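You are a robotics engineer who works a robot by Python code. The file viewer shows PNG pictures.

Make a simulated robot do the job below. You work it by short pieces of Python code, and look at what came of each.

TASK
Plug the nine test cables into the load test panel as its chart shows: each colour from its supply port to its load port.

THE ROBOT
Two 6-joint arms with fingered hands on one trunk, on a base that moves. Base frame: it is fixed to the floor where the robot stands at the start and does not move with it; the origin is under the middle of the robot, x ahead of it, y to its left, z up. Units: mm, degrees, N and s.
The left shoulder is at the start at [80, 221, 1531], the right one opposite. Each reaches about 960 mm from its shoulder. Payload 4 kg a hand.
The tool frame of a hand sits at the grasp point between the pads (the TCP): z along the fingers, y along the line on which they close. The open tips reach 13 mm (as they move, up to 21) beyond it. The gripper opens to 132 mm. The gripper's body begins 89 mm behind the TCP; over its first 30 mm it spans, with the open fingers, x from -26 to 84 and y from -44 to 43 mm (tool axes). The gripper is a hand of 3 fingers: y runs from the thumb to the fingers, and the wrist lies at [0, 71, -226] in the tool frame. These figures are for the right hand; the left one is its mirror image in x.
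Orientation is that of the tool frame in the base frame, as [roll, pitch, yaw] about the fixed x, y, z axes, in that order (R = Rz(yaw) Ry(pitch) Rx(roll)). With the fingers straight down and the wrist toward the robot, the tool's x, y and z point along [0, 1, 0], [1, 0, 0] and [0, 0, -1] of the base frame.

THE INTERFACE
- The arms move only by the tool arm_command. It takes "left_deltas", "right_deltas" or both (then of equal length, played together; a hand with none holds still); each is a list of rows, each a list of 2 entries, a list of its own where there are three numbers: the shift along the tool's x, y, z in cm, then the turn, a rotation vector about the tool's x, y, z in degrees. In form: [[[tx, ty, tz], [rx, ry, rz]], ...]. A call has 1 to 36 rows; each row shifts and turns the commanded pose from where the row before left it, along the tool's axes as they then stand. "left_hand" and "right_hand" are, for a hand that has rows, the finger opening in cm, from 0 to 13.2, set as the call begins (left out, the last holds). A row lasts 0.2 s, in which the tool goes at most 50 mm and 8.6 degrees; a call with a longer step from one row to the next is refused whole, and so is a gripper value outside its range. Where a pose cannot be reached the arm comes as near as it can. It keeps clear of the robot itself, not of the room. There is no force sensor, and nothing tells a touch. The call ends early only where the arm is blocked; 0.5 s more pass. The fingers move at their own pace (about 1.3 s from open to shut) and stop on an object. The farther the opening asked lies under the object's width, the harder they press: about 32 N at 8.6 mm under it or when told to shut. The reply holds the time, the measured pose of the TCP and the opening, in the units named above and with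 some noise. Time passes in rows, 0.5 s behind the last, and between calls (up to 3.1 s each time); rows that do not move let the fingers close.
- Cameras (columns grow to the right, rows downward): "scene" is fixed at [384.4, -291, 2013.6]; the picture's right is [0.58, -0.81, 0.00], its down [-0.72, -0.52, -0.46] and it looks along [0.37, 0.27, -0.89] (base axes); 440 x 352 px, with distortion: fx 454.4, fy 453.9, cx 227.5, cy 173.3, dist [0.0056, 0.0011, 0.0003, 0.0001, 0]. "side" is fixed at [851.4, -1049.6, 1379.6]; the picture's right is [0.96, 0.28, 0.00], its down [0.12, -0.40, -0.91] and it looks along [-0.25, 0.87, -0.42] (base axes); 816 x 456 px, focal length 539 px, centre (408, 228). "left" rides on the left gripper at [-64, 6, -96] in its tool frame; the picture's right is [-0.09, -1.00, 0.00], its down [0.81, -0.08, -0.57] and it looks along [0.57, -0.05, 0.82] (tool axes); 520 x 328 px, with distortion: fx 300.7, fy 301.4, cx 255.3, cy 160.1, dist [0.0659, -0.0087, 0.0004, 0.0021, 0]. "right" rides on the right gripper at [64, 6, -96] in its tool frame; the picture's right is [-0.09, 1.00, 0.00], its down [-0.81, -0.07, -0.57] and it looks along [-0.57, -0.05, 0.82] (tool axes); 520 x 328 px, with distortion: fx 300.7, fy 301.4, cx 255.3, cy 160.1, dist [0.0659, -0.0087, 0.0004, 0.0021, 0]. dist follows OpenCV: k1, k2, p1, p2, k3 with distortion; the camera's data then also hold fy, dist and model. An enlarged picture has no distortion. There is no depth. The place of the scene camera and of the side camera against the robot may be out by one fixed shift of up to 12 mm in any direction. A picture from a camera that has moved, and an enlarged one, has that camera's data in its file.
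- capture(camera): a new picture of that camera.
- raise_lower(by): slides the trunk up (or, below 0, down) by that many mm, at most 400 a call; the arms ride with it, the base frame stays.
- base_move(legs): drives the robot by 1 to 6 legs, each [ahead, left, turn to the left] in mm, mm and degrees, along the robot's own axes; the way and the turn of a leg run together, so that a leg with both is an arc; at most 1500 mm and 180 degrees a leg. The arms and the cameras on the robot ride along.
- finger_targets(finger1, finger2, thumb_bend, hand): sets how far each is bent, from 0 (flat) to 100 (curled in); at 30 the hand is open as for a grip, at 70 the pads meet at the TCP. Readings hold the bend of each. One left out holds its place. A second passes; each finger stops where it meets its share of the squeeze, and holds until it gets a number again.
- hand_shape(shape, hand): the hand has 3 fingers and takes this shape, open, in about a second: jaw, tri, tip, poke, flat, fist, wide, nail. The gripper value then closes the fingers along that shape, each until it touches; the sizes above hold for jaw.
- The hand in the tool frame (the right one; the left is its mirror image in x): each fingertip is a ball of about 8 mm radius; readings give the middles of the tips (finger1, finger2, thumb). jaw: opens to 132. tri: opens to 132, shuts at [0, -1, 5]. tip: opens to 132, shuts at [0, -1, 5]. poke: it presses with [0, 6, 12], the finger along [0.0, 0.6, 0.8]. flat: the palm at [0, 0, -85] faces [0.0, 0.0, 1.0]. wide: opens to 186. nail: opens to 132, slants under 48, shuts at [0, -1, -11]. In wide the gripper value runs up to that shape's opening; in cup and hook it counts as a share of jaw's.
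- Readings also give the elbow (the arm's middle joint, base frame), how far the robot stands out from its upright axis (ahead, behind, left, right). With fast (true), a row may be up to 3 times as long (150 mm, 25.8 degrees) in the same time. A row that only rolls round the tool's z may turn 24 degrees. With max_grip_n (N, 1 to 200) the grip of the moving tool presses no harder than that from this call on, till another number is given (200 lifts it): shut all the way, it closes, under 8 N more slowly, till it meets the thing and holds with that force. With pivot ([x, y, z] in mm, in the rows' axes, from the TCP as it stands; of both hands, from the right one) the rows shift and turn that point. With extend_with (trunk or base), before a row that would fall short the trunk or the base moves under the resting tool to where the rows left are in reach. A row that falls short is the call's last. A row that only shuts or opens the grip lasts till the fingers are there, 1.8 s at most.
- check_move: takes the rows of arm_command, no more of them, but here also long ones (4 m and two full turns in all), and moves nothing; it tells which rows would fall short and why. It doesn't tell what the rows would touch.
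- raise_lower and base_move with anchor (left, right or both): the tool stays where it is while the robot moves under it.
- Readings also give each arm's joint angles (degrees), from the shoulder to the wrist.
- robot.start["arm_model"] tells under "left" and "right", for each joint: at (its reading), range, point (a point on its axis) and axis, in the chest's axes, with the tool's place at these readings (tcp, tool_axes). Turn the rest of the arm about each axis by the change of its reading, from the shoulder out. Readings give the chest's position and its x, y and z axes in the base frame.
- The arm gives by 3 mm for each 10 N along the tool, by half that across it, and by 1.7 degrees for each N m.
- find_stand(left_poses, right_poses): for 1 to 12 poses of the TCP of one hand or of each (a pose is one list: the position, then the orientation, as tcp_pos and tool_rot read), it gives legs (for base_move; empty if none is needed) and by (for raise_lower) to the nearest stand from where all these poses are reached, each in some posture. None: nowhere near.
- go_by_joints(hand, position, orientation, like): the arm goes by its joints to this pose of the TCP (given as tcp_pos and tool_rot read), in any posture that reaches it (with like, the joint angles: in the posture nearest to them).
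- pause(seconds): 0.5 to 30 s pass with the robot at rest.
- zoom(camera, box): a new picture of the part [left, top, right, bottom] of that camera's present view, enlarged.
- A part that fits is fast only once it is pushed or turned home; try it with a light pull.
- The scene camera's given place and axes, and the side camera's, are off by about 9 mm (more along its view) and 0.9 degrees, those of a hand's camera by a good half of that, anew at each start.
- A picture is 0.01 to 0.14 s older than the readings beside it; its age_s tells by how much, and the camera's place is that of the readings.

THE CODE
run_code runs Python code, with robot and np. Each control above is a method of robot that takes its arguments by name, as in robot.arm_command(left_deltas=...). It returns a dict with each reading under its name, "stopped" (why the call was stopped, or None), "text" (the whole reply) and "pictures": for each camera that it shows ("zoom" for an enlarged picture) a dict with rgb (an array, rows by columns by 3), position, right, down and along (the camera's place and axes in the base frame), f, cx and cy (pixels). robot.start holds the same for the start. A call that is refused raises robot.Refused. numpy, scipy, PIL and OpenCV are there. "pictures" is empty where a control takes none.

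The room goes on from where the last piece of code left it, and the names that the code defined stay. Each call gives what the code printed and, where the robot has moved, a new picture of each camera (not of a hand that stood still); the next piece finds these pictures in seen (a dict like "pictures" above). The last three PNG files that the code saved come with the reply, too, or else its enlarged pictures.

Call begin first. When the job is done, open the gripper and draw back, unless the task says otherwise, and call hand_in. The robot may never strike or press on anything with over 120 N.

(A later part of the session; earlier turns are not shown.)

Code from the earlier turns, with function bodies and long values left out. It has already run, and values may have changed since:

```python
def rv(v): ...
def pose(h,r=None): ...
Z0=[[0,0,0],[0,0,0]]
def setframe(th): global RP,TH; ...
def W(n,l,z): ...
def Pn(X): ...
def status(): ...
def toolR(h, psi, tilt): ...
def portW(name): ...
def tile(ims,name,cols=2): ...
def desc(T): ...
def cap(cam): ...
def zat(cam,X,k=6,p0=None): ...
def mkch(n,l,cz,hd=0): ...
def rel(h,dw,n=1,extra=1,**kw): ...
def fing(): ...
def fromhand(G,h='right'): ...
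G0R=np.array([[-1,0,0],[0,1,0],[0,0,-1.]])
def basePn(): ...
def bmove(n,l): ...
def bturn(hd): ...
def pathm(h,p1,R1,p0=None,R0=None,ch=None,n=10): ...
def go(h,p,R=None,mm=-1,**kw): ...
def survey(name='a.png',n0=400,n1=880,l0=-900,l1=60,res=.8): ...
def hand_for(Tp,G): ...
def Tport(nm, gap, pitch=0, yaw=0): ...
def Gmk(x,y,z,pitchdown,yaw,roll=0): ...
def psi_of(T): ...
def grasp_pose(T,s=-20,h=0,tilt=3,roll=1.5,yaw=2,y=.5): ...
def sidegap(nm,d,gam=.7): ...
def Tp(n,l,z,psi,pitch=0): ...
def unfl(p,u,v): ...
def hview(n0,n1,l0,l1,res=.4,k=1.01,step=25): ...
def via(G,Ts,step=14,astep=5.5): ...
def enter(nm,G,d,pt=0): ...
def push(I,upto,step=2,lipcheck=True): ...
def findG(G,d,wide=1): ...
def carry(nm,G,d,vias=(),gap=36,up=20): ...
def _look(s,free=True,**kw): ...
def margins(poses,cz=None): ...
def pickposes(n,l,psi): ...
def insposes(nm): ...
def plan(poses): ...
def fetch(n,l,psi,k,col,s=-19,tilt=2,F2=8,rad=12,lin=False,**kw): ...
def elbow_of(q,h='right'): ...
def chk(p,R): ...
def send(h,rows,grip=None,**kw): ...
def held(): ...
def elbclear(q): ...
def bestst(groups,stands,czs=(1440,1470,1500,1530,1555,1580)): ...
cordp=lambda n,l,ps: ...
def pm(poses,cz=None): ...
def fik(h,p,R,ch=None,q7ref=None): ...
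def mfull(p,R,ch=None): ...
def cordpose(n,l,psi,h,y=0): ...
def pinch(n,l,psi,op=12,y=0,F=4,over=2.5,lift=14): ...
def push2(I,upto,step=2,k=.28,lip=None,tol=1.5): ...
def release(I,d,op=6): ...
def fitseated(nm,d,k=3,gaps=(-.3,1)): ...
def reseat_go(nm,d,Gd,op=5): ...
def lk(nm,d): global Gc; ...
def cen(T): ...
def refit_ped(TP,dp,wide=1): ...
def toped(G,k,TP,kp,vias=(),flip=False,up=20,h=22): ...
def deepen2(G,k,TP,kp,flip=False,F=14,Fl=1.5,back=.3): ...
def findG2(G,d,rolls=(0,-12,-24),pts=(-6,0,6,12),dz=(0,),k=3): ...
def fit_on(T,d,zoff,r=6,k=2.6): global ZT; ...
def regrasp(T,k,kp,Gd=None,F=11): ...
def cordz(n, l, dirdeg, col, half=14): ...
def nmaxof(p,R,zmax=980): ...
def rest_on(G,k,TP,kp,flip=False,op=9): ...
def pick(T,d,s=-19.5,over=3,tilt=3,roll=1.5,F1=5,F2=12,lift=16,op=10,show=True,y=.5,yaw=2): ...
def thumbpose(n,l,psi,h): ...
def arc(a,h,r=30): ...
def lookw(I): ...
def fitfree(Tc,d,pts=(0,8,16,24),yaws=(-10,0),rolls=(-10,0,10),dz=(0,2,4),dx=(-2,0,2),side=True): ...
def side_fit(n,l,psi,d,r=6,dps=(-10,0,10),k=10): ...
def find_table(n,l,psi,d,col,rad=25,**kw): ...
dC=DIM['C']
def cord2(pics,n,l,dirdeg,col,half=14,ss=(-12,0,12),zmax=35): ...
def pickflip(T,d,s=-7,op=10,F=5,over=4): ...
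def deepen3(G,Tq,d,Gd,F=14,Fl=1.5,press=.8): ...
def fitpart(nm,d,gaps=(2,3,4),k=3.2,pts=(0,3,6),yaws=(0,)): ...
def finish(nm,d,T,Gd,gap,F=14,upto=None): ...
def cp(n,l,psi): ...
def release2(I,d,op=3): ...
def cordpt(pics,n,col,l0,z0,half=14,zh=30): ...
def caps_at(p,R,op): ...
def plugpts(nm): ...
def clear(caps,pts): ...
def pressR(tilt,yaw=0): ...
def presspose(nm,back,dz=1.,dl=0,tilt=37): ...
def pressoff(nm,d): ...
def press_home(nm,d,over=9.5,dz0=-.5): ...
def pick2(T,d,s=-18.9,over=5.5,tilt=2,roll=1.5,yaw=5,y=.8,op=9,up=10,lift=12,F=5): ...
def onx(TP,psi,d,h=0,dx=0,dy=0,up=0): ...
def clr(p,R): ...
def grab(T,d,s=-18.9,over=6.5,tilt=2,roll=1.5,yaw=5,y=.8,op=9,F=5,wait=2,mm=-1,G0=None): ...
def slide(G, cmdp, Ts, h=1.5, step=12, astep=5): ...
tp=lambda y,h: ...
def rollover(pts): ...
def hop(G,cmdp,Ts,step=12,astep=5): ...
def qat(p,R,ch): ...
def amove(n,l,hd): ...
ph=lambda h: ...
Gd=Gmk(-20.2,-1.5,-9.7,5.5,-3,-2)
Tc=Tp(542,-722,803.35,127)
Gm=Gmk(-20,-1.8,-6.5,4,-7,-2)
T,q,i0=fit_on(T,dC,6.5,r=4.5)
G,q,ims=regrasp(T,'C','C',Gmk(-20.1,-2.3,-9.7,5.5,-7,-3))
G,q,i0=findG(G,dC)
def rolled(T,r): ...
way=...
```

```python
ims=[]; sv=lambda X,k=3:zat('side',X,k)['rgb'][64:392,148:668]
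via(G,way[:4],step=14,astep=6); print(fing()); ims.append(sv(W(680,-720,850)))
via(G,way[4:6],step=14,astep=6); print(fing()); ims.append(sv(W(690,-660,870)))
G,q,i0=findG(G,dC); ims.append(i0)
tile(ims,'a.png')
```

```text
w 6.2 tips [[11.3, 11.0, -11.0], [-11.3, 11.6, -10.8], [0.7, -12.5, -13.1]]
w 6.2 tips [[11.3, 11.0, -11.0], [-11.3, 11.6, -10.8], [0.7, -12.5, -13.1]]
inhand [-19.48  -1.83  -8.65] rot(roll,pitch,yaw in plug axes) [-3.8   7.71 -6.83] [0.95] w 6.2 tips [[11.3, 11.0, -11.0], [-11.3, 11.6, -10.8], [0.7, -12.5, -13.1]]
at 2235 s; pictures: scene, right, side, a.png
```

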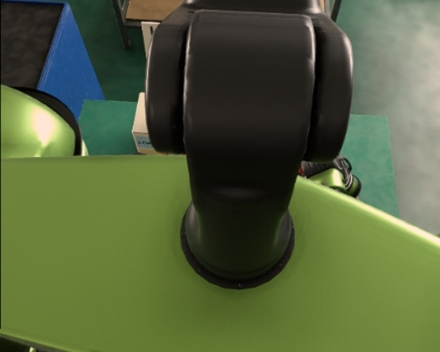

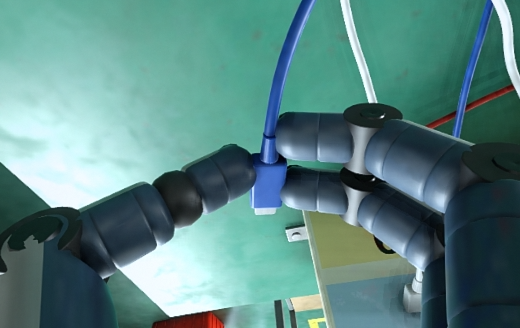

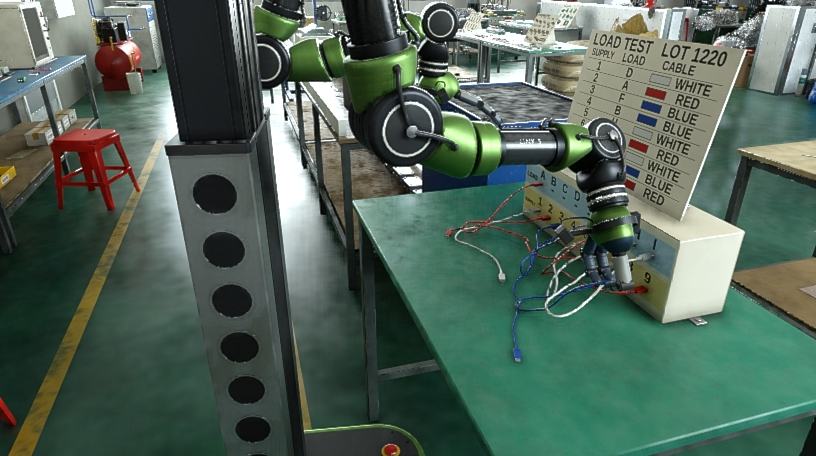

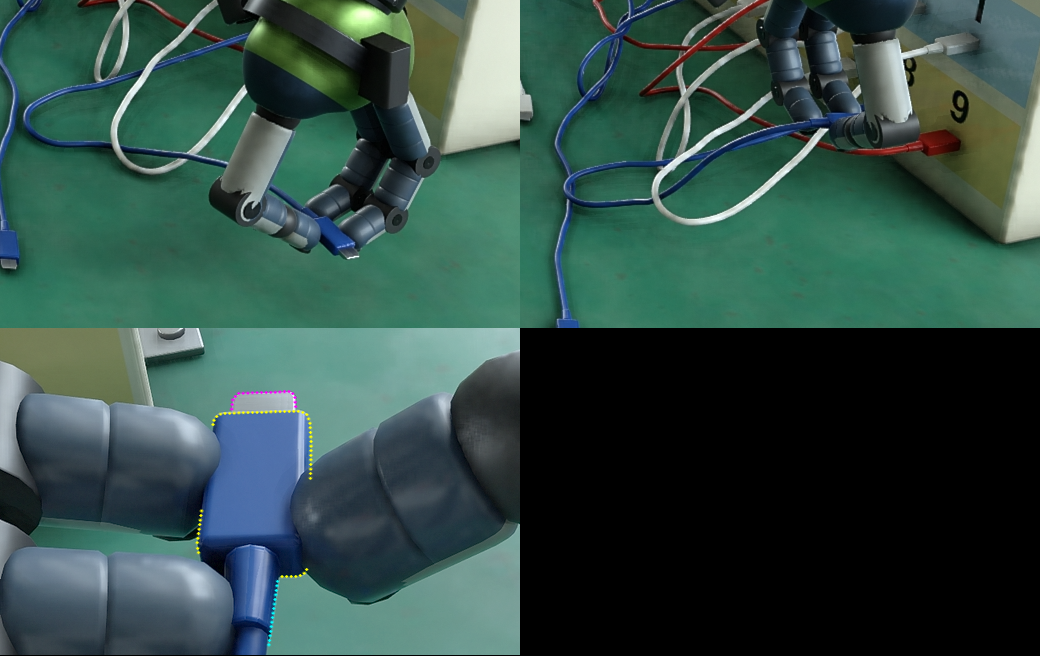

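```python
ims=[]
via(G,[Tp(722,-610,938,0)],step=14,astep=6); ims.append(sv(W(690,-600,870)))
amove(262,-460,5)
via(G,[Tp(735,-530,938,0)],step=14,astep=6); ims.append(sv(W(700,-560,870)))
G,q,i0=findG(G,dC); ims.append(i0); ims.append(cap('right')['rgb'])
tile(ims,'a.png')
```

```text
base [ 259.63 -462.96    4.9 ] None [ 701.79 -609.99  927.  ] w 6.2 tips [[11.3, 11.0, -11.0], [-11.3, 11.6, -10.8], [0.7, -12.5, -13.1]]
inhand [-19.55  -1.81  -8.64] rot(roll,pitch,yaw in plug axes) [-3.9   8.2  -6.72] [0.94] w 6.2 tips [[11.3, 11.0, -11.0], [-11.3, 11.6, -10.8], [0.7, -12.5, -13.1]]
at 2242 s; pictures: scene, right, left, side, a.png
```

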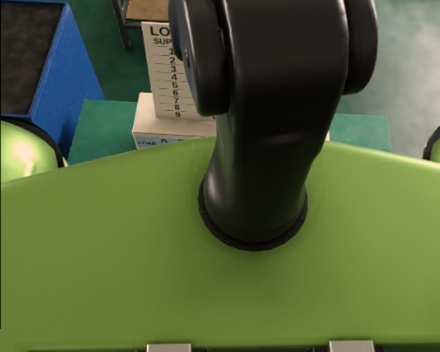

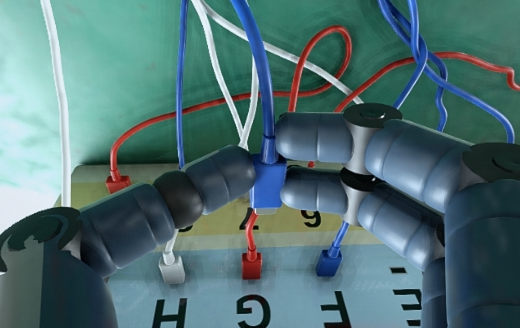

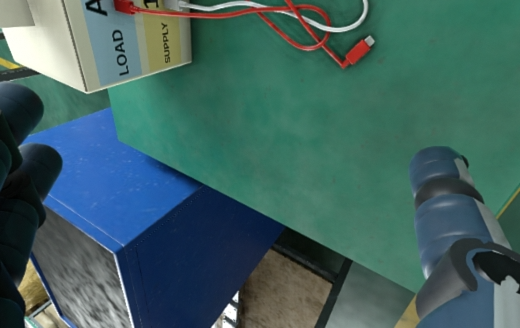

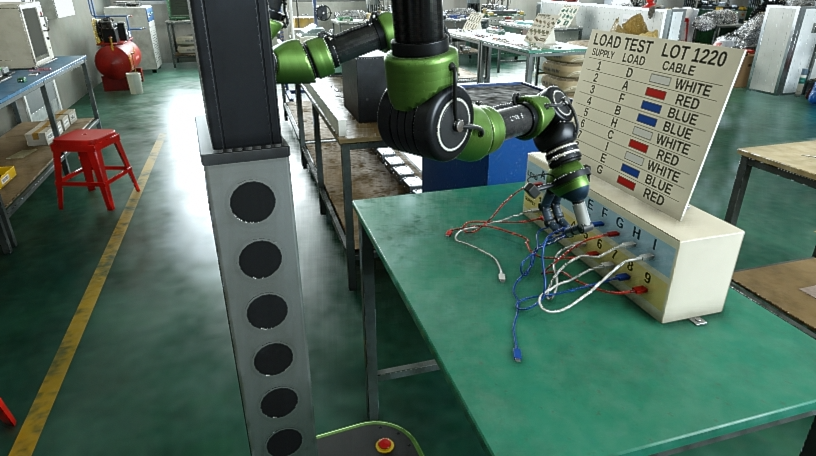

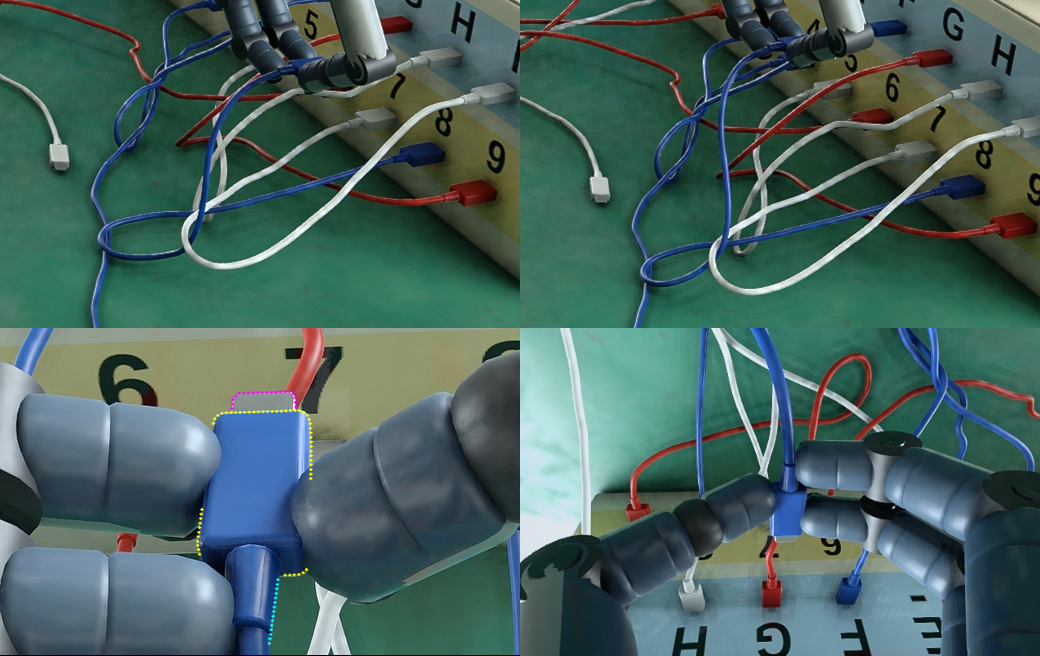

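```python
ims=[]
via(G,[Tp(750,-470,935,0)],step=12); ims.append(sv(W(710,-540,870)))
G,i0=carry('E',G,dC,vias=[Tp(770,-435,925,0)],up=0); ims+=[sv(W(730,-530,870)),i0]
tile(ims,'a.png'); print(pm(insposes('E')))
```

```text
inhand [-19.47  -1.75  -8.57] rot(roll,pitch,yaw in plug axes) [-3.93  8.38 -6.54] [0.91] w 6.2 tips [[11.3, 11.0, -11.0], [-11.3, 11.6, -10.8], [0.7, -12.5, -13.1]]
[14, 7]
at 2246 s; pictures: scene, right, side, a.png
```

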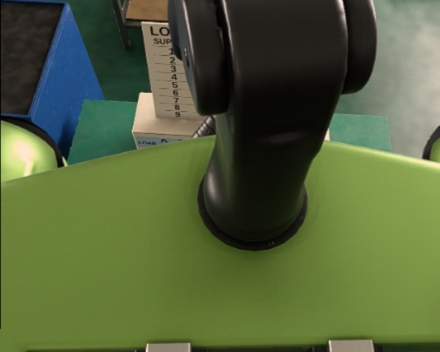

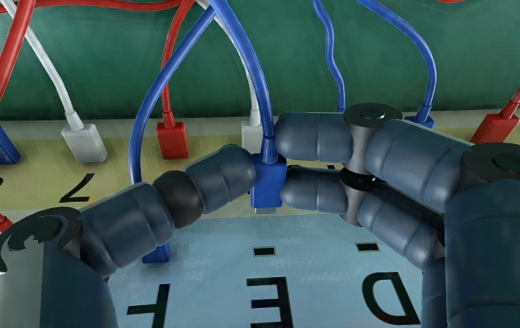

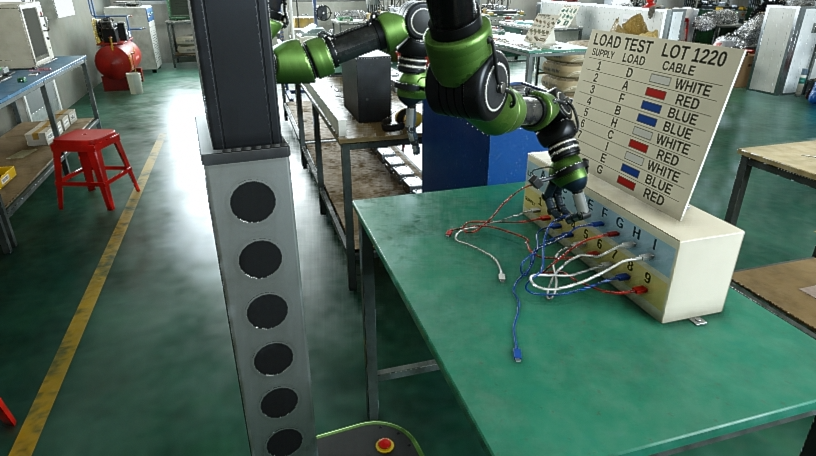

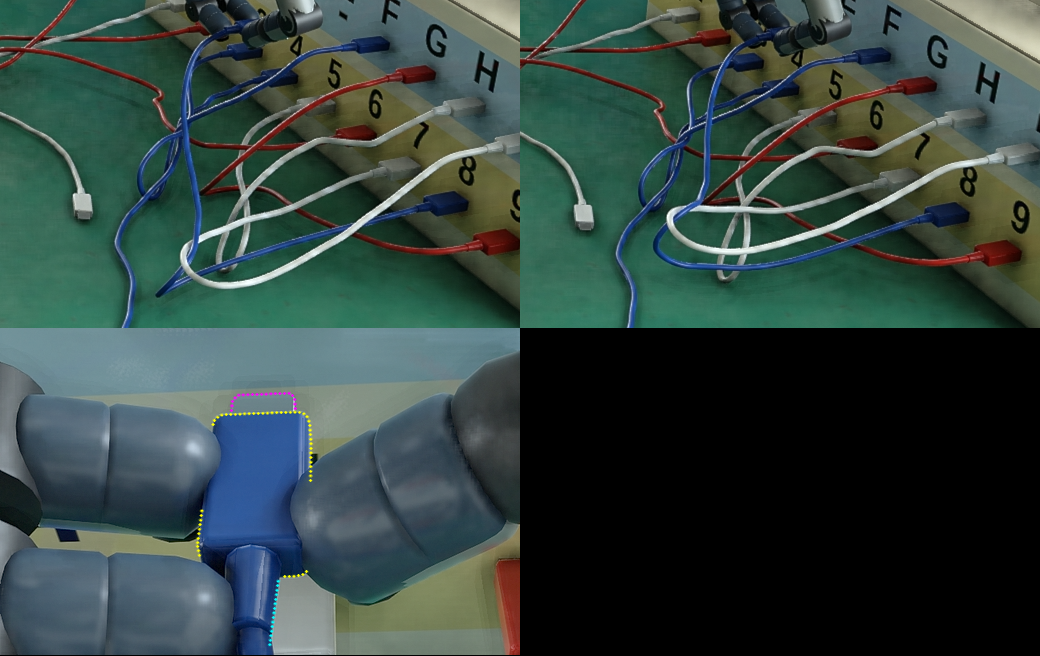

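```python
I=enter('E',G,dC)
ok=push2(I,7.5); print(ok,I.dep)
tile(I.ims[-2:]+[sv(W(730,-530,870))],'a.png')
```

```text
t2246.1 tip-port [-30.64  -0.85   0.55] ypr [-0.2  0.   0.3] | G [-19.55  -1.75  -8.5 ] [-3.9  8.3 -6.6] ED [0.91] w 6.2
t2247.0 tip-port [-10.66   1.8   -0.7 ] ypr [ 0.2 -0.2 -0.5] | G [-19.84  -1.69  -8.17] [-4.2  8.1 -6.5] E [0.84] w 6.2
c-10.8 tip [-10.4   1.8  -0.8] ypr [ 0. -0. -0.] sh 5.66 G [-20.   -1.7  -8. ] [-4.  8. -7.] 0.84 E
c-7.6 tip [-6.8 -0.5 -1.2] ypr [ 0. -0. -0.] sh 10.7 G [-20.1  -1.7  -7.9] [-4.  8. -7.] 0.87 E
c-5.6 tip [-5.4 -0.2 -0.6] ypr [ 0. -0. -0.] sh 8.54 G [-20.2  -1.7  -7.8] [-4.  8. -6.] 0.86 E
c-3.0 tip [-2.4 -0.7 -0.7] ypr [ 0.  0. -0.] sh 5.7 G [-20.2  -1.7  -7.8] [-4.  8. -7.] 0.87 E
tilt 7.7 need 5.2
c1.5 tip [ 1.5  0.2 -1.3] ypr [ 1. -2. -0.] sh 5.46 G [-20.2  -1.4  -6.5] [-4. 10. -6.] 0.91 E'
c3.5 tip [ 3.1  0.1 -2. ] ypr [ 1. -2. -0.] sh 5.06 G [-20.3  -1.2  -6.1] [-4. 10. -5.] 0.91 E'
c5.5 tip [ 3.5  0.1 -1.7] ypr [ 1. -0. -1.] sh 4.82 G [-20.1  -1.2  -7. ] [-4.  8. -5.] 0.95 E'
c7.5 tip [ 4.4  0.1 -1.6] ypr [ 2. -1. -1.] sh 4.02 G [-19.6  -1.   -6.9] [-5.  9. -5.] 0.91 E'
True 2.2800000000000002
at 2252 s; pictures: scene, right, side, a.png
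```

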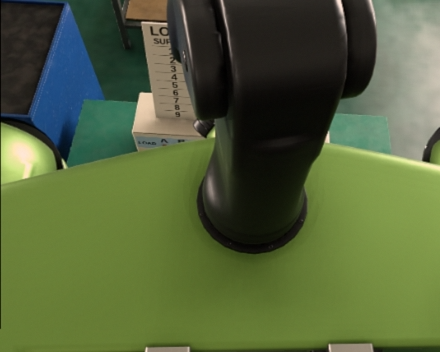

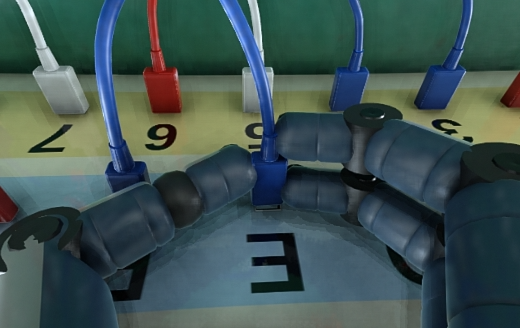

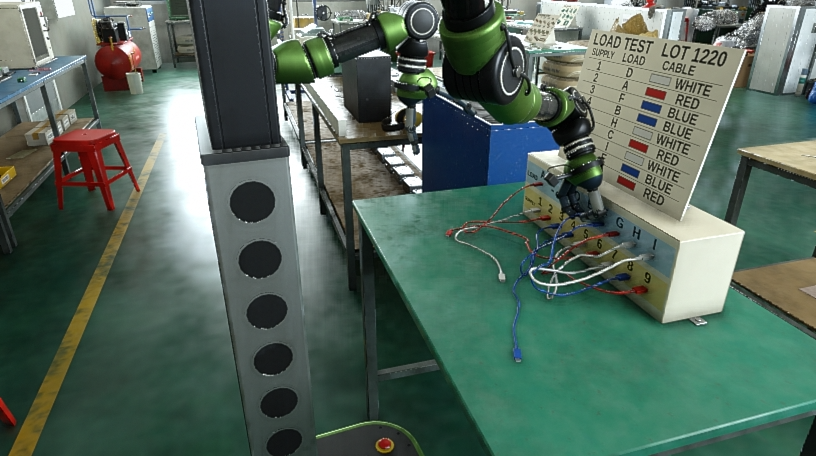

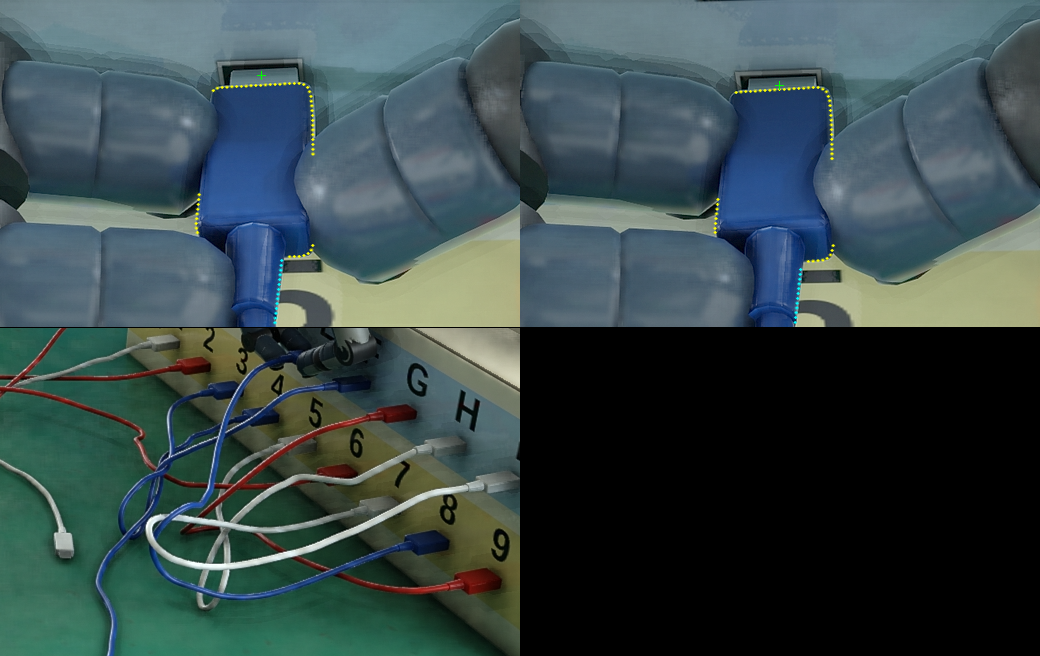

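```python
ok=push2(I,15.5); print(ok,I.dep)
tile(I.ims[-2:]+[zat('side',portW('E')+W(-15,0,10),9)['rgb'][64:392,148:668]],'a.png')
```

```text
c9.5 tip [ 4.7  0.2 -1.6] ypr [ 1.  0. -1.] sh 3.78 G [-19.4  -1.   -7.3] [-5.  8. -5.] 0.97 E'
c11.5 tip [ 5.6  0.1 -1.6] ypr [ 2.  1. -2.] sh 2.9 G [-18.5  -0.7  -8.4] [-6.  7. -5.] 0.97 E'
c13.5 tip [ 7.8 -0.2 -0.1] ypr [ 2. -0. -2.] sh 1.9 G [-18.1  -0.6  -8.5] [-6.  9. -5.] 1.0 
c15.5 tip [ 8.  -0.2 -0.1] ypr [ 2. -0. -2.] sh 1.86 G [-18.   -0.6  -8.6] [-6.  8. -5.] 1.0 
True 4.4399999999999995
at 2254 s; pictures: scene, right, side, a.png
```

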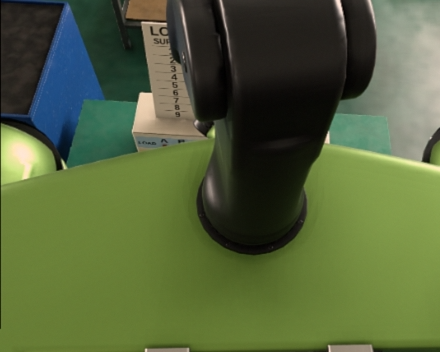

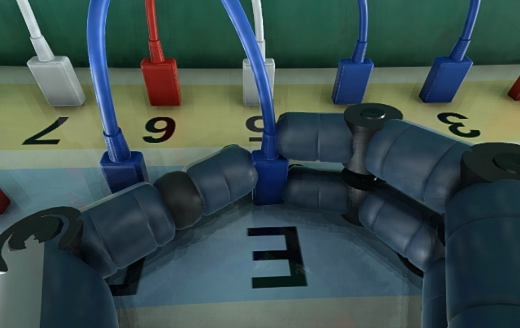

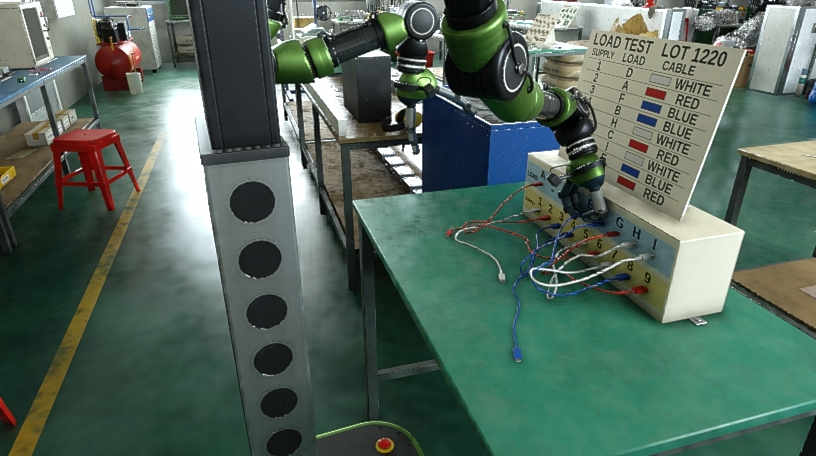

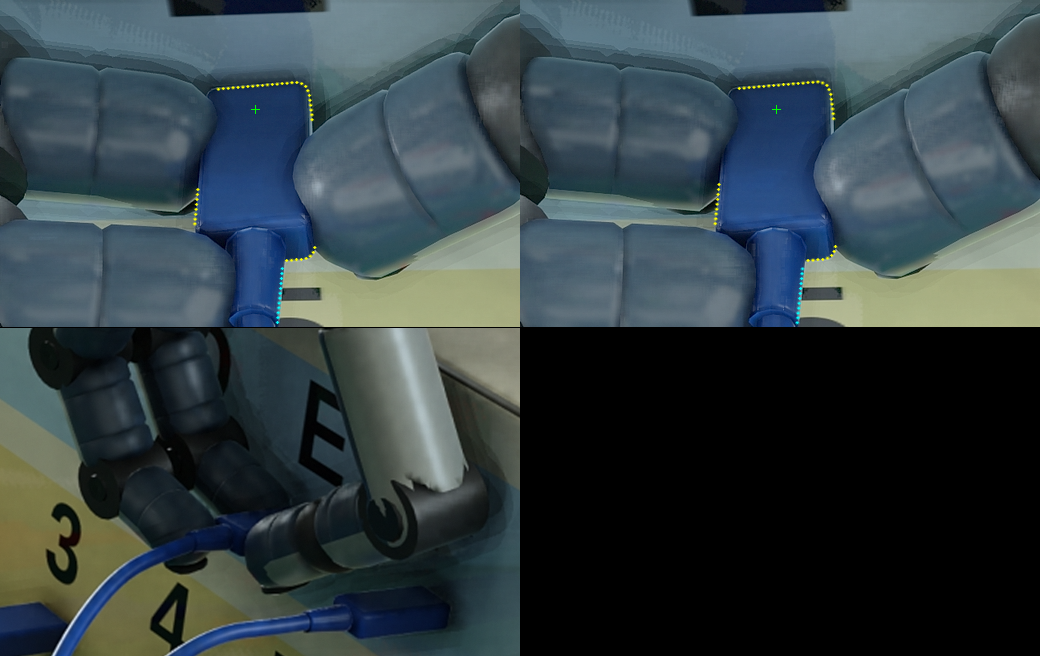

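```python
release(I,dC)
try: go('right',pose('right')[0]+W(-25,25,0),step=15)
except Exception as e: print(e)
send('right',[Z0])
g,i0=sidegap('E',dC); g2,i1=sidegap('F',dC)
tile([i0,i1],'b.png'); survey('a.png'); print(status())
```

```text
E side gap -0.84 dz -0.08  yaw -0.4 pitch(up+) -0.8 roll -0.9 [0.98]
F side gap -0.15 dz -0.09 ] yaw -0.6 pitch(up+) -0.7 roll 0.4 [0.95]
left [ 572.39 -232.23 1070.6 ] [147.6, -0.1, 122.0] w 131.8 q [-4.9, -29.1, 0.0, 136.9, -0.2, -115.4, -0.2]
right [ 727.87 -407.19  936.  ] [176.6, 8.1, -141.3] w 19.2 q [-39.4, 12.6, 0.0, 74.3, -33.8, -103.4, -52.7]
base [466.4, -253.4, 37.1] chest [466.9, -249.4, 1577.4] t 2261.2
None
at 2261 s; pictures: scene, right, side, b.png, a.png
```

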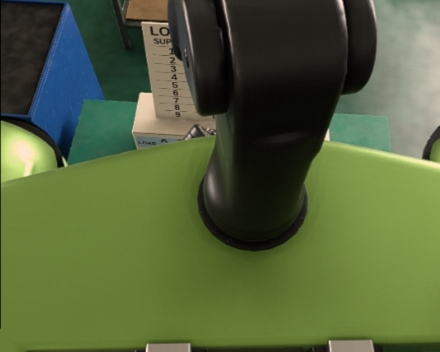

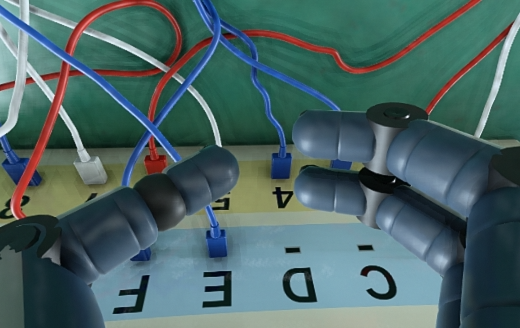

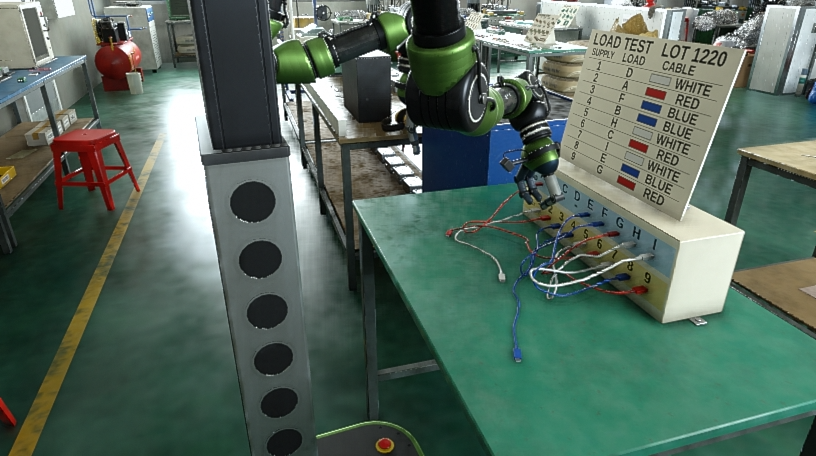

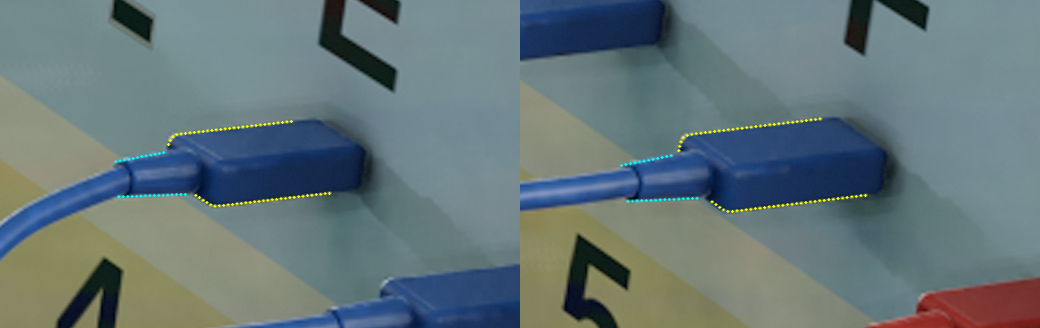

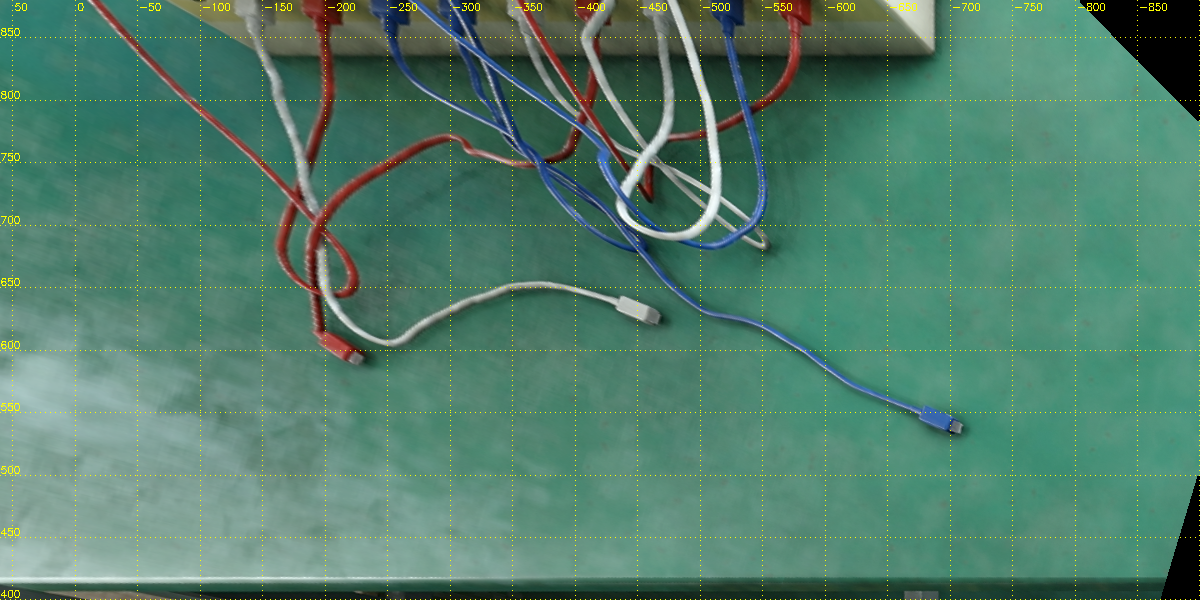

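```python
Gf=(np.array([8.,-.9,-5.5]),G0R@rv([0,0,177])@rv([0,-2,0]))
Ts=[Tp(537,-703,803.35,-114),Tp(492,-660,803.35,-150),Tp(482,-590,803.35,-195),Tp(505,-520,803.35,-240),Tp(545,-462,803.35,-275),Tp(564,-445,803.35,-290)]
Gs=Gmk(-18.3,-2.5,-5.5,2,-7,1)
for st in [tuple(basePn().round()),(250,-440,10),(240,-420,15),(230,-470,5)]:
    ch=mkch(st[0],st[1],1580,st[2])
    print(st,[qat(*hand_for(t,Gf),ch)[1] for t in Ts],'W1C',qat(*hand_for(Tp(628,-458,803.35,-112),Gs),ch)[1],[qat(*hand_for(Tp(542,-500,810,ps),Gd),ch)[1] for ps in (-130,-115,-100,-80)],[qat(*x,ch)[1] for x in insposes('D')])
```

```text
(np.float64(260.0), np.float64(-463.0), np.float64(5.0)) [7, 31, 17, 10, 9, 7] W1C 8 [18, 14, 10, 8] [12, -11]
(250, -440, 10) [-28, 28, 20, 10, 16, 16] W1C 12 [23, 22, 18, 14] [14, 4]
(240, -420, 15) [-56, 11, 23, 11, 15, 20] W1C 14 [25, 20, 16, 13] [13, 10]
(230, -470, 5) [10, 30, 18, 10, 6, 8] W1C 0 [12, 9, 6, 3] [5, -22]
at 2261 s; pictures: none, as the robot has not moved
```

```python
go('right',W(660,-470,935),toolR('right',12,6),step=25,grip=22); go('right',W(590,-600,890),toolR('right',40,2),step=25)
Tc=Tp(537,-703,803.35,-114)
go('right',*grasp_pose(Tc,-8,32,1.5,1.5,180,0),step=20); send('right',[Z0])
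T,q,i0=fit_on(Tc,dC,0,r=6)
T,G3,cmdp,ims=grab(T,dC,s=-7.8,yaw=182,tilt=1.5,y=-.5,over=6,op=9)
tile([i0]+ims,'a.png')
```

```text
Traceback (most recent call last):
  File "code422", line 1, in <module>
    go('right',W(660,-470,935),toolR('right',12,6),step=25,grip=22); go('right',W(590,-600,890),toolR('right',40,2),step=25)
    ~~^^^^^^^^^^^^^^^^^^^^^^^^^^^^^^^^^^^^^^^^^^^^^^^^^^^^^^^^^^^^^
  File "code33", line 12, in go
    if m<mm: raise RuntimeError('UNREACHABLE margin %.1f q %s'%(m,q.round()))
             ^^^^^^^^^^^^^^^^^^^^^^^^^^^^^^^^^^^^^^^^^^^^^^^^^^^^^^^^^^^^^^^^
RuntimeError: UNREACHABLE margin -1.6 q [ -40.   -0.    0.   89.  -37. -106.  -60.]
at 2261 s; pictures: none, as the robot has not moved
```

```python
go('right',W(690,-500,935),toolR('right',12,6),step=25,grip=22); go('right',W(590,-610,895),toolR('right',40,2),step=25)
Tc=Tp(537,-703,803.35,-114)
go('right',*grasp_pose(Tc,-8,32,1.5,1.5,180,0),step=20); send('right',[Z0])
T,q,i0=fit_on(Tc,dC,0,r=6)
T,G3,cmdp,ims=grab(T,dC,s=-7.8,yaw=182,tilt=1.5,y=-.5,over=6,op=9)
tile([i0]+ims,'a.png')
```

```text
on ped pos [ 540.13 -703.64  803.26] yaw -112.9 pitch(up+) 0.7 roll 0.1 [0.98] inhand [ 7.35 -3.8  27.06] rot(roll,pitch,yaw in plug axes) [  -3.25    1.91 -178.76]
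on ped pos [ 539.08 -703.54  803.25] yaw -112.9 pitch(up+) 0.8 roll 0.0 [0.99] inhand [7.85 0.39 9.32] rot(roll,pitch,yaw in plug axes) [  3.74  -2.55 178.1 ]
on ped pos [ 540.43 -702.35  803.27] yaw -112.7 pitch(up+) 0.6 roll 0.0 [0.9] inhand [7.25 0.16 0.02] rot(roll,pitch,yaw in plug axes) [  3.48  -2.56 178.21]
on ped pos [ 540.13 -704.54  803.39] yaw -112.7 pitch(up+) -0.6 roll -0.0 [0.98] inhand [ 8.58  1.34 -5.95] rot(roll,pitch,yaw in plug axes) [  1.28  -2.61 177.76]
down z 797.7
inhand [ 8.63 -1.32 -7.14] rot(roll,pitch,yaw in plug axes) [  3.7   -2.88 177.25] [0.95] w 11.6 tips [[11.5, 11.4, -12.3], [-12.7, 11.6, -10.9], [-0.3, -14.1, -13.8]]
at 2273 s; pictures: scene, right, side, a.png
```

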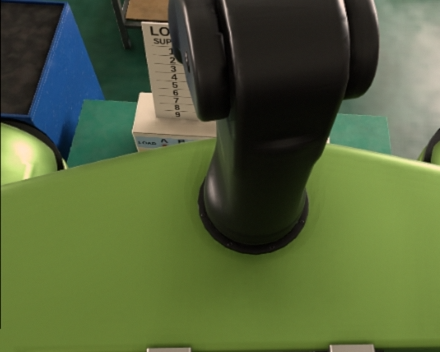

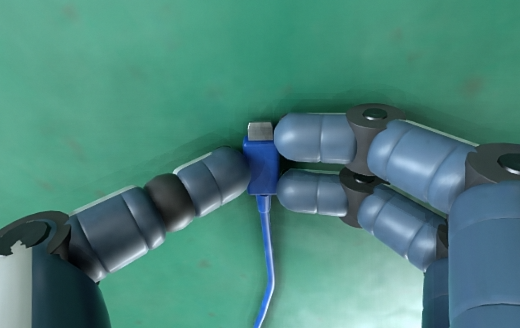

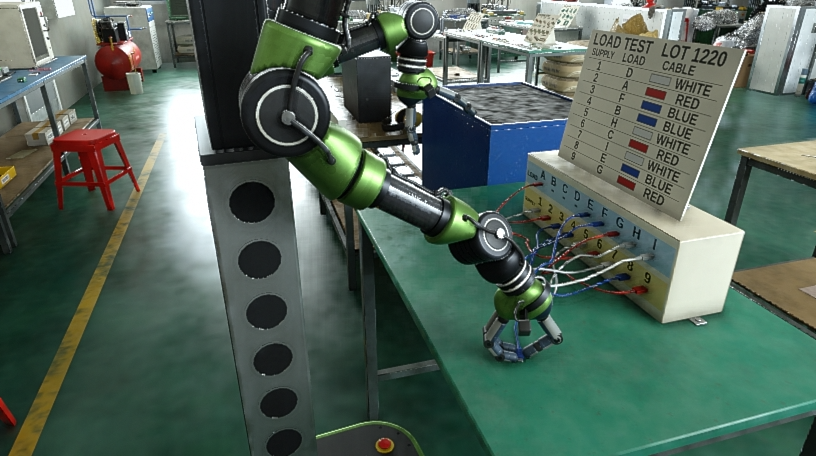

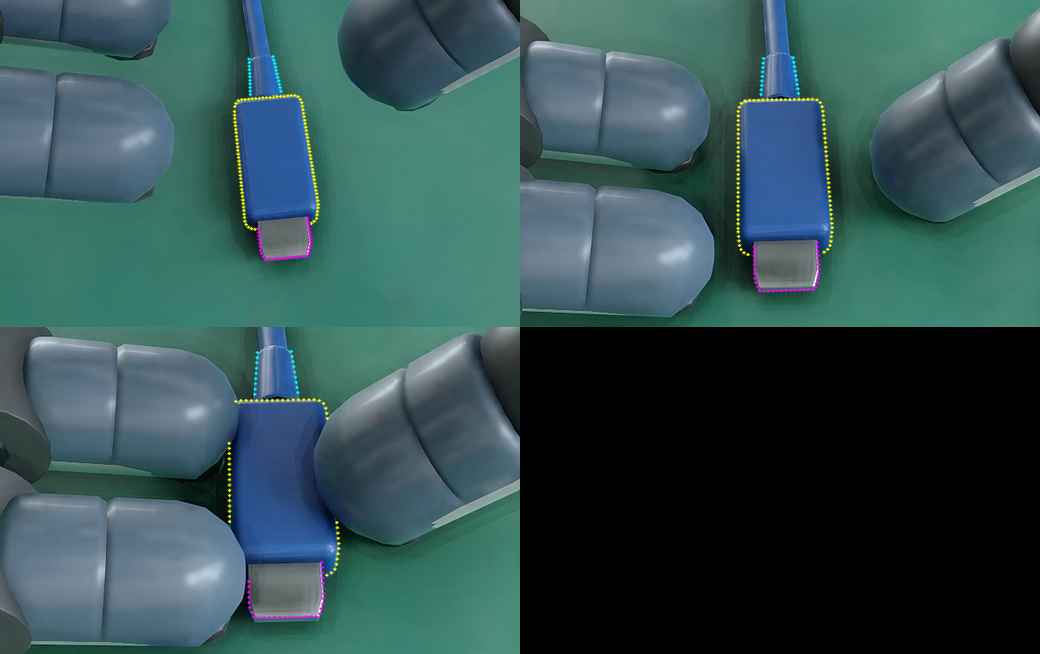

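```python
def slide2(G,Ts,zh,R0,psi0,step=13,astep=5):
    # continue a slide: keep the hand's tilt, hold the TCP at height zh
    for Tt in Ts:
        Rn=rv([0,0,psi_of(Tt)-psi0])@R0; pn=Tt[0]-Rn@G[0]; pn[2]=zh; go('right',pn,Rn,step=step,astep=astep)
    send('right',[Z0]); print(Pn(pose('right')[0]),fing())
R0=cmdp[1]; psi0=psi_of(fromhand(G3))
slide(G3,cmdp,[Tp(492,-662,803.35,-150)],h=1.5)
slide2(G3,[Tp(480,-592,803.35,-195)],800,R0,psi0)
G3,q,i0=findG(G3,dC); ims=[i0]
if held():
    slide2(G3,[Tp(503,-522,803.35,-240),Tp(543,-464,803.35,-272),Tp(562,-446,803.35,-285)],800,R0,psi0)
    G3,q,i0=findG(G3,dC); ims.append(i0); print(desc(fromhand(G3)))
ims.append(zat('side',W(590,-510,805),3.5)['rgb'][64:392,148:668])
tile(ims,'a.png')
```

```text
[ 497.52 -658.5   799.6 ] w 7.2 tips [[11.1, 9.4, -12.4], [-11.9, 9.1, -12.7], [-1.3, -11.6, -13.9]]
[ 488.08 -594.3   800.9 ] w 7.2 tips [[11.1, 9.4, -12.4], [-12.4, 9.1, -10.9], [-1.3, -11.6, -13.9]]
inhand [ 8.07 -2.79 -2.76] rot(roll,pitch,yaw in plug axes) [  0.99  -2.57 178.39] [0.96] w 7.2 tips [[11.1, 9.4, -12.4], [-12.4, 9.1, -10.9], [-1.3, -11.6, -13.9]]
[ 562.57 -453.3   800.4 ] w 5.9 tips [[11.8, 8.6, -11.4], [-12.4, 9.1, -10.9], [0.5, -11.8, -12.2]]
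inhand [ 8.18 -2.92 -2.53] rot(roll,pitch,yaw in plug axes) [  1.35  -2.71 179.47] [0.88] w 5.9 tips [[11.8, 8.6, -11.4], [-12.4, 9.1, -10.9], [0.5, -11.8, -12.2]]
pos [ 561.69 -444.62  802.78] yaw 76.3 pitch(up+) -0.7 roll -0.1
at 2284 s; pictures: scene, right, side, a.png
```

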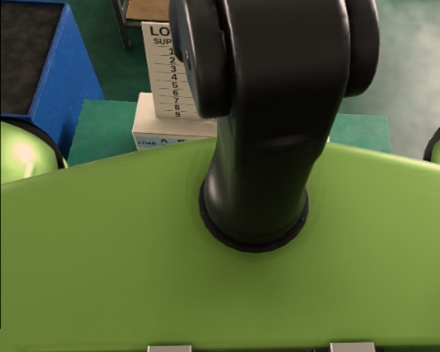

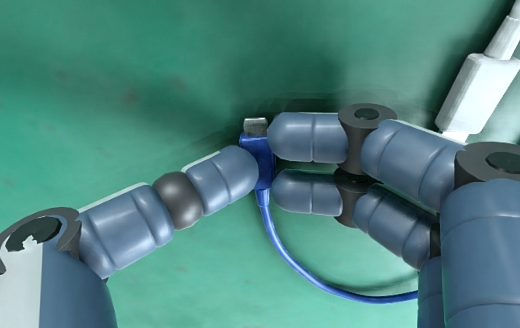

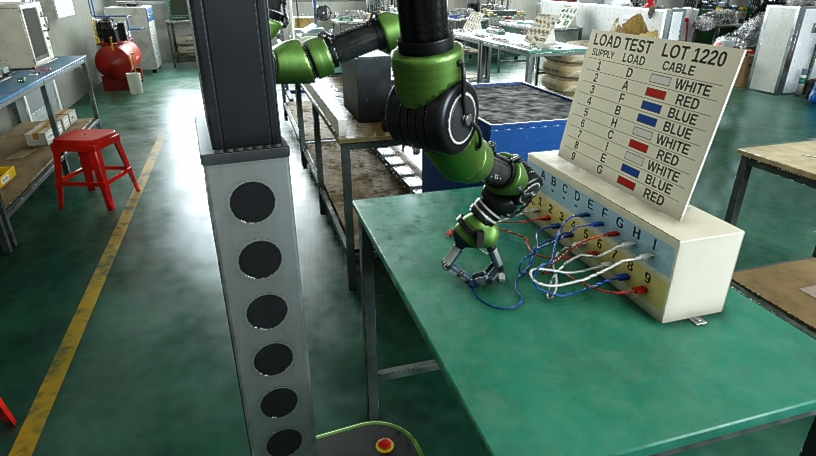

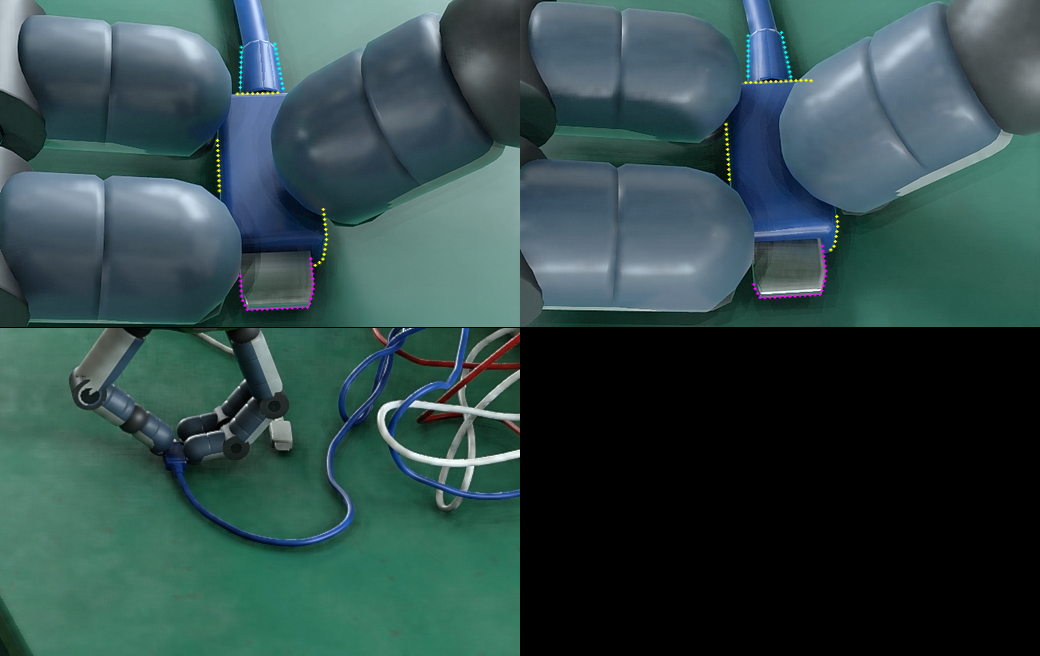

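```python
send('right',[Z0]*2,grip=22,max_grip_n=200); rel('right',[0,0,34],n=4)
tile([hview(490,660,-560,-390,.3)],'b.png',1)
survey('a.png',480,760,-660,-300,.4); print(status())
```

```text
left [ 571.85 -234.02 1070.4 ] [147.6, -0.2, 122.1] w 131.8 q [-4.9, -29.1, 0.0, 136.9, -0.2, -115.4, -0.2]
right [ 563.2  -452.87  834.6 ] [-178.6, 1.5, 109.1] w 22.3 q [-32.1, -0.2, 0.0, 71.8, 30.2, -100.2, 48.3]
base [466.4, -253.4, 37.1] chest [466.3, -250.5, 1577.9] t 2287.5
None
at 2287 s; pictures: scene, right, side, b.png, a.png
```

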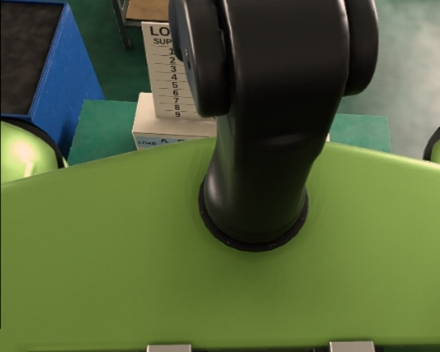

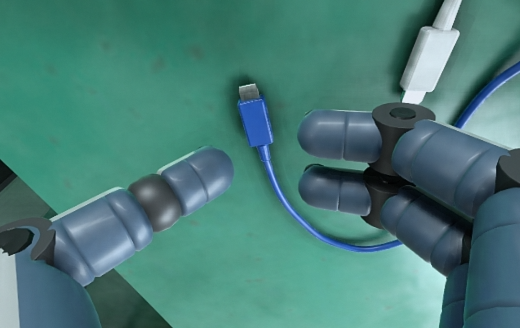

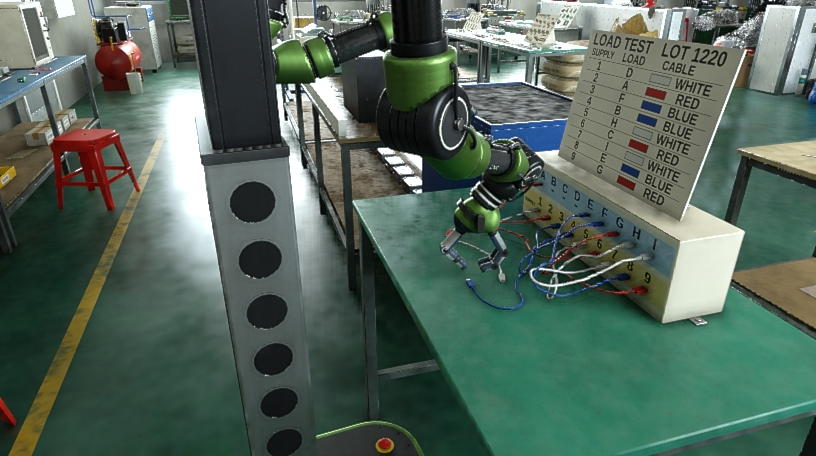

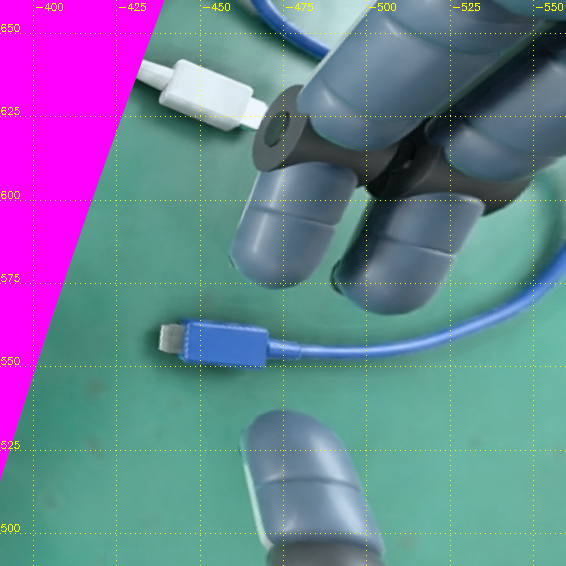

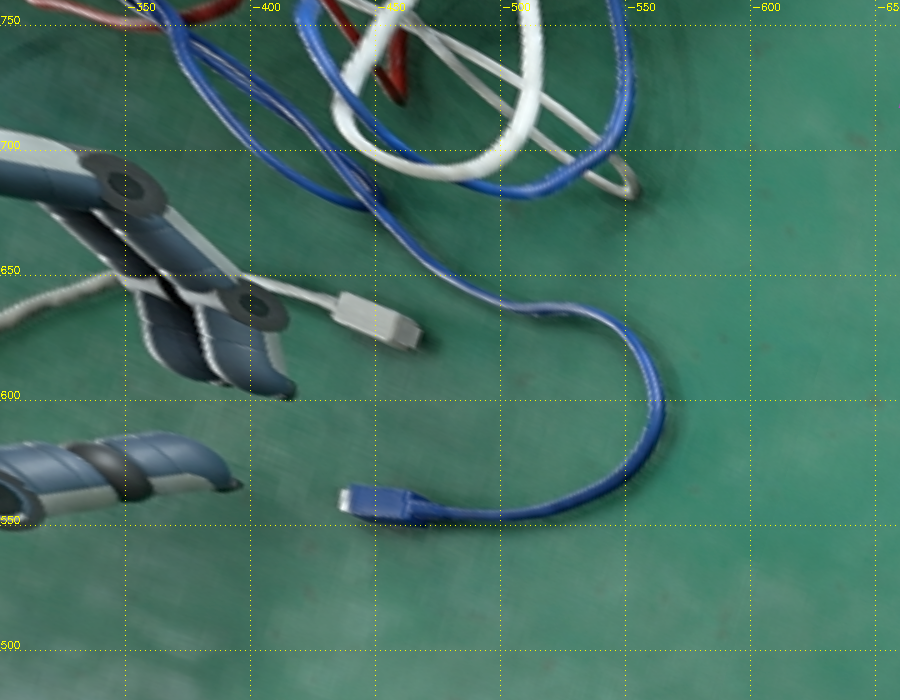

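```python
TP,q,i0=fit_on(Tp(558,-444,803.35,85),dC,0,r=6)
rel('right',[0,0,14],n=1)
bturn(13); bmove(243,-425); print(status())
Tc=Tp(627.5,-463,803.35,-112)
go('right',*grasp_pose(Tc,-19,36,2,-2,5,0),step=20,grip=22); send('right',[Z0])
T,q,i1=fit_on(Tc,dC,0,r=6)
TP2,q,i2=fit_on(TP,dC,0,r=6)
tile([i0,i1,i2,cap('right')['rgb']],'a.png')
```

```text
on ped pos [ 558.17 -444.78  803.38] yaw 84.3 pitch(up+) -0.3 roll 0.0 [0.95] inhand [ 7.56 -5.98 31.19] rot(roll,pitch,yaw in plug axes) [  -1.62    2.25 -172.57]
base [ 259.39 -460.91   13.1 ]
base [ 244.69 -424.01   12.9 ]
left [ 519.73 -157.47 1071.7 ] [147.6, -0.2, 130.2] w 131.8 q [-4.9, -29.1, 0.0, 136.9, -0.2, -115.4, -0.2]
right [ 544.13 -374.68  849.4 ] [-178.6, 1.5, 117.3] w 22.3 q [-32.0, -1.2, 0.0, 75.4, 30.4, -102.7, 49.6]
base [433.0, -228.4, 45.1] chest [435.6, -229.4, 1578.0] t 2290.9
None
on ped pos [ 625.96 -463.11  803.44] yaw -112.3 pitch(up+) 0.2 roll -0.1 [1.0] inhand [-17.35  -2.31  31.26] rot(roll,pitch,yaw in plug axes) [-2.18  1.55 -5.12]
on ped pos [ 557.78 -445.05  803.35] yaw 83.8 pitch(up+) 0.0 roll 0.0 [0.98] inhand [-20.26 -72.75  28.98] rot(roll,pitch,yaw in plug axes) [  -3.     -2.76 -168.98]
at 2293 s; pictures: scene, right, left, side, a.png
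```

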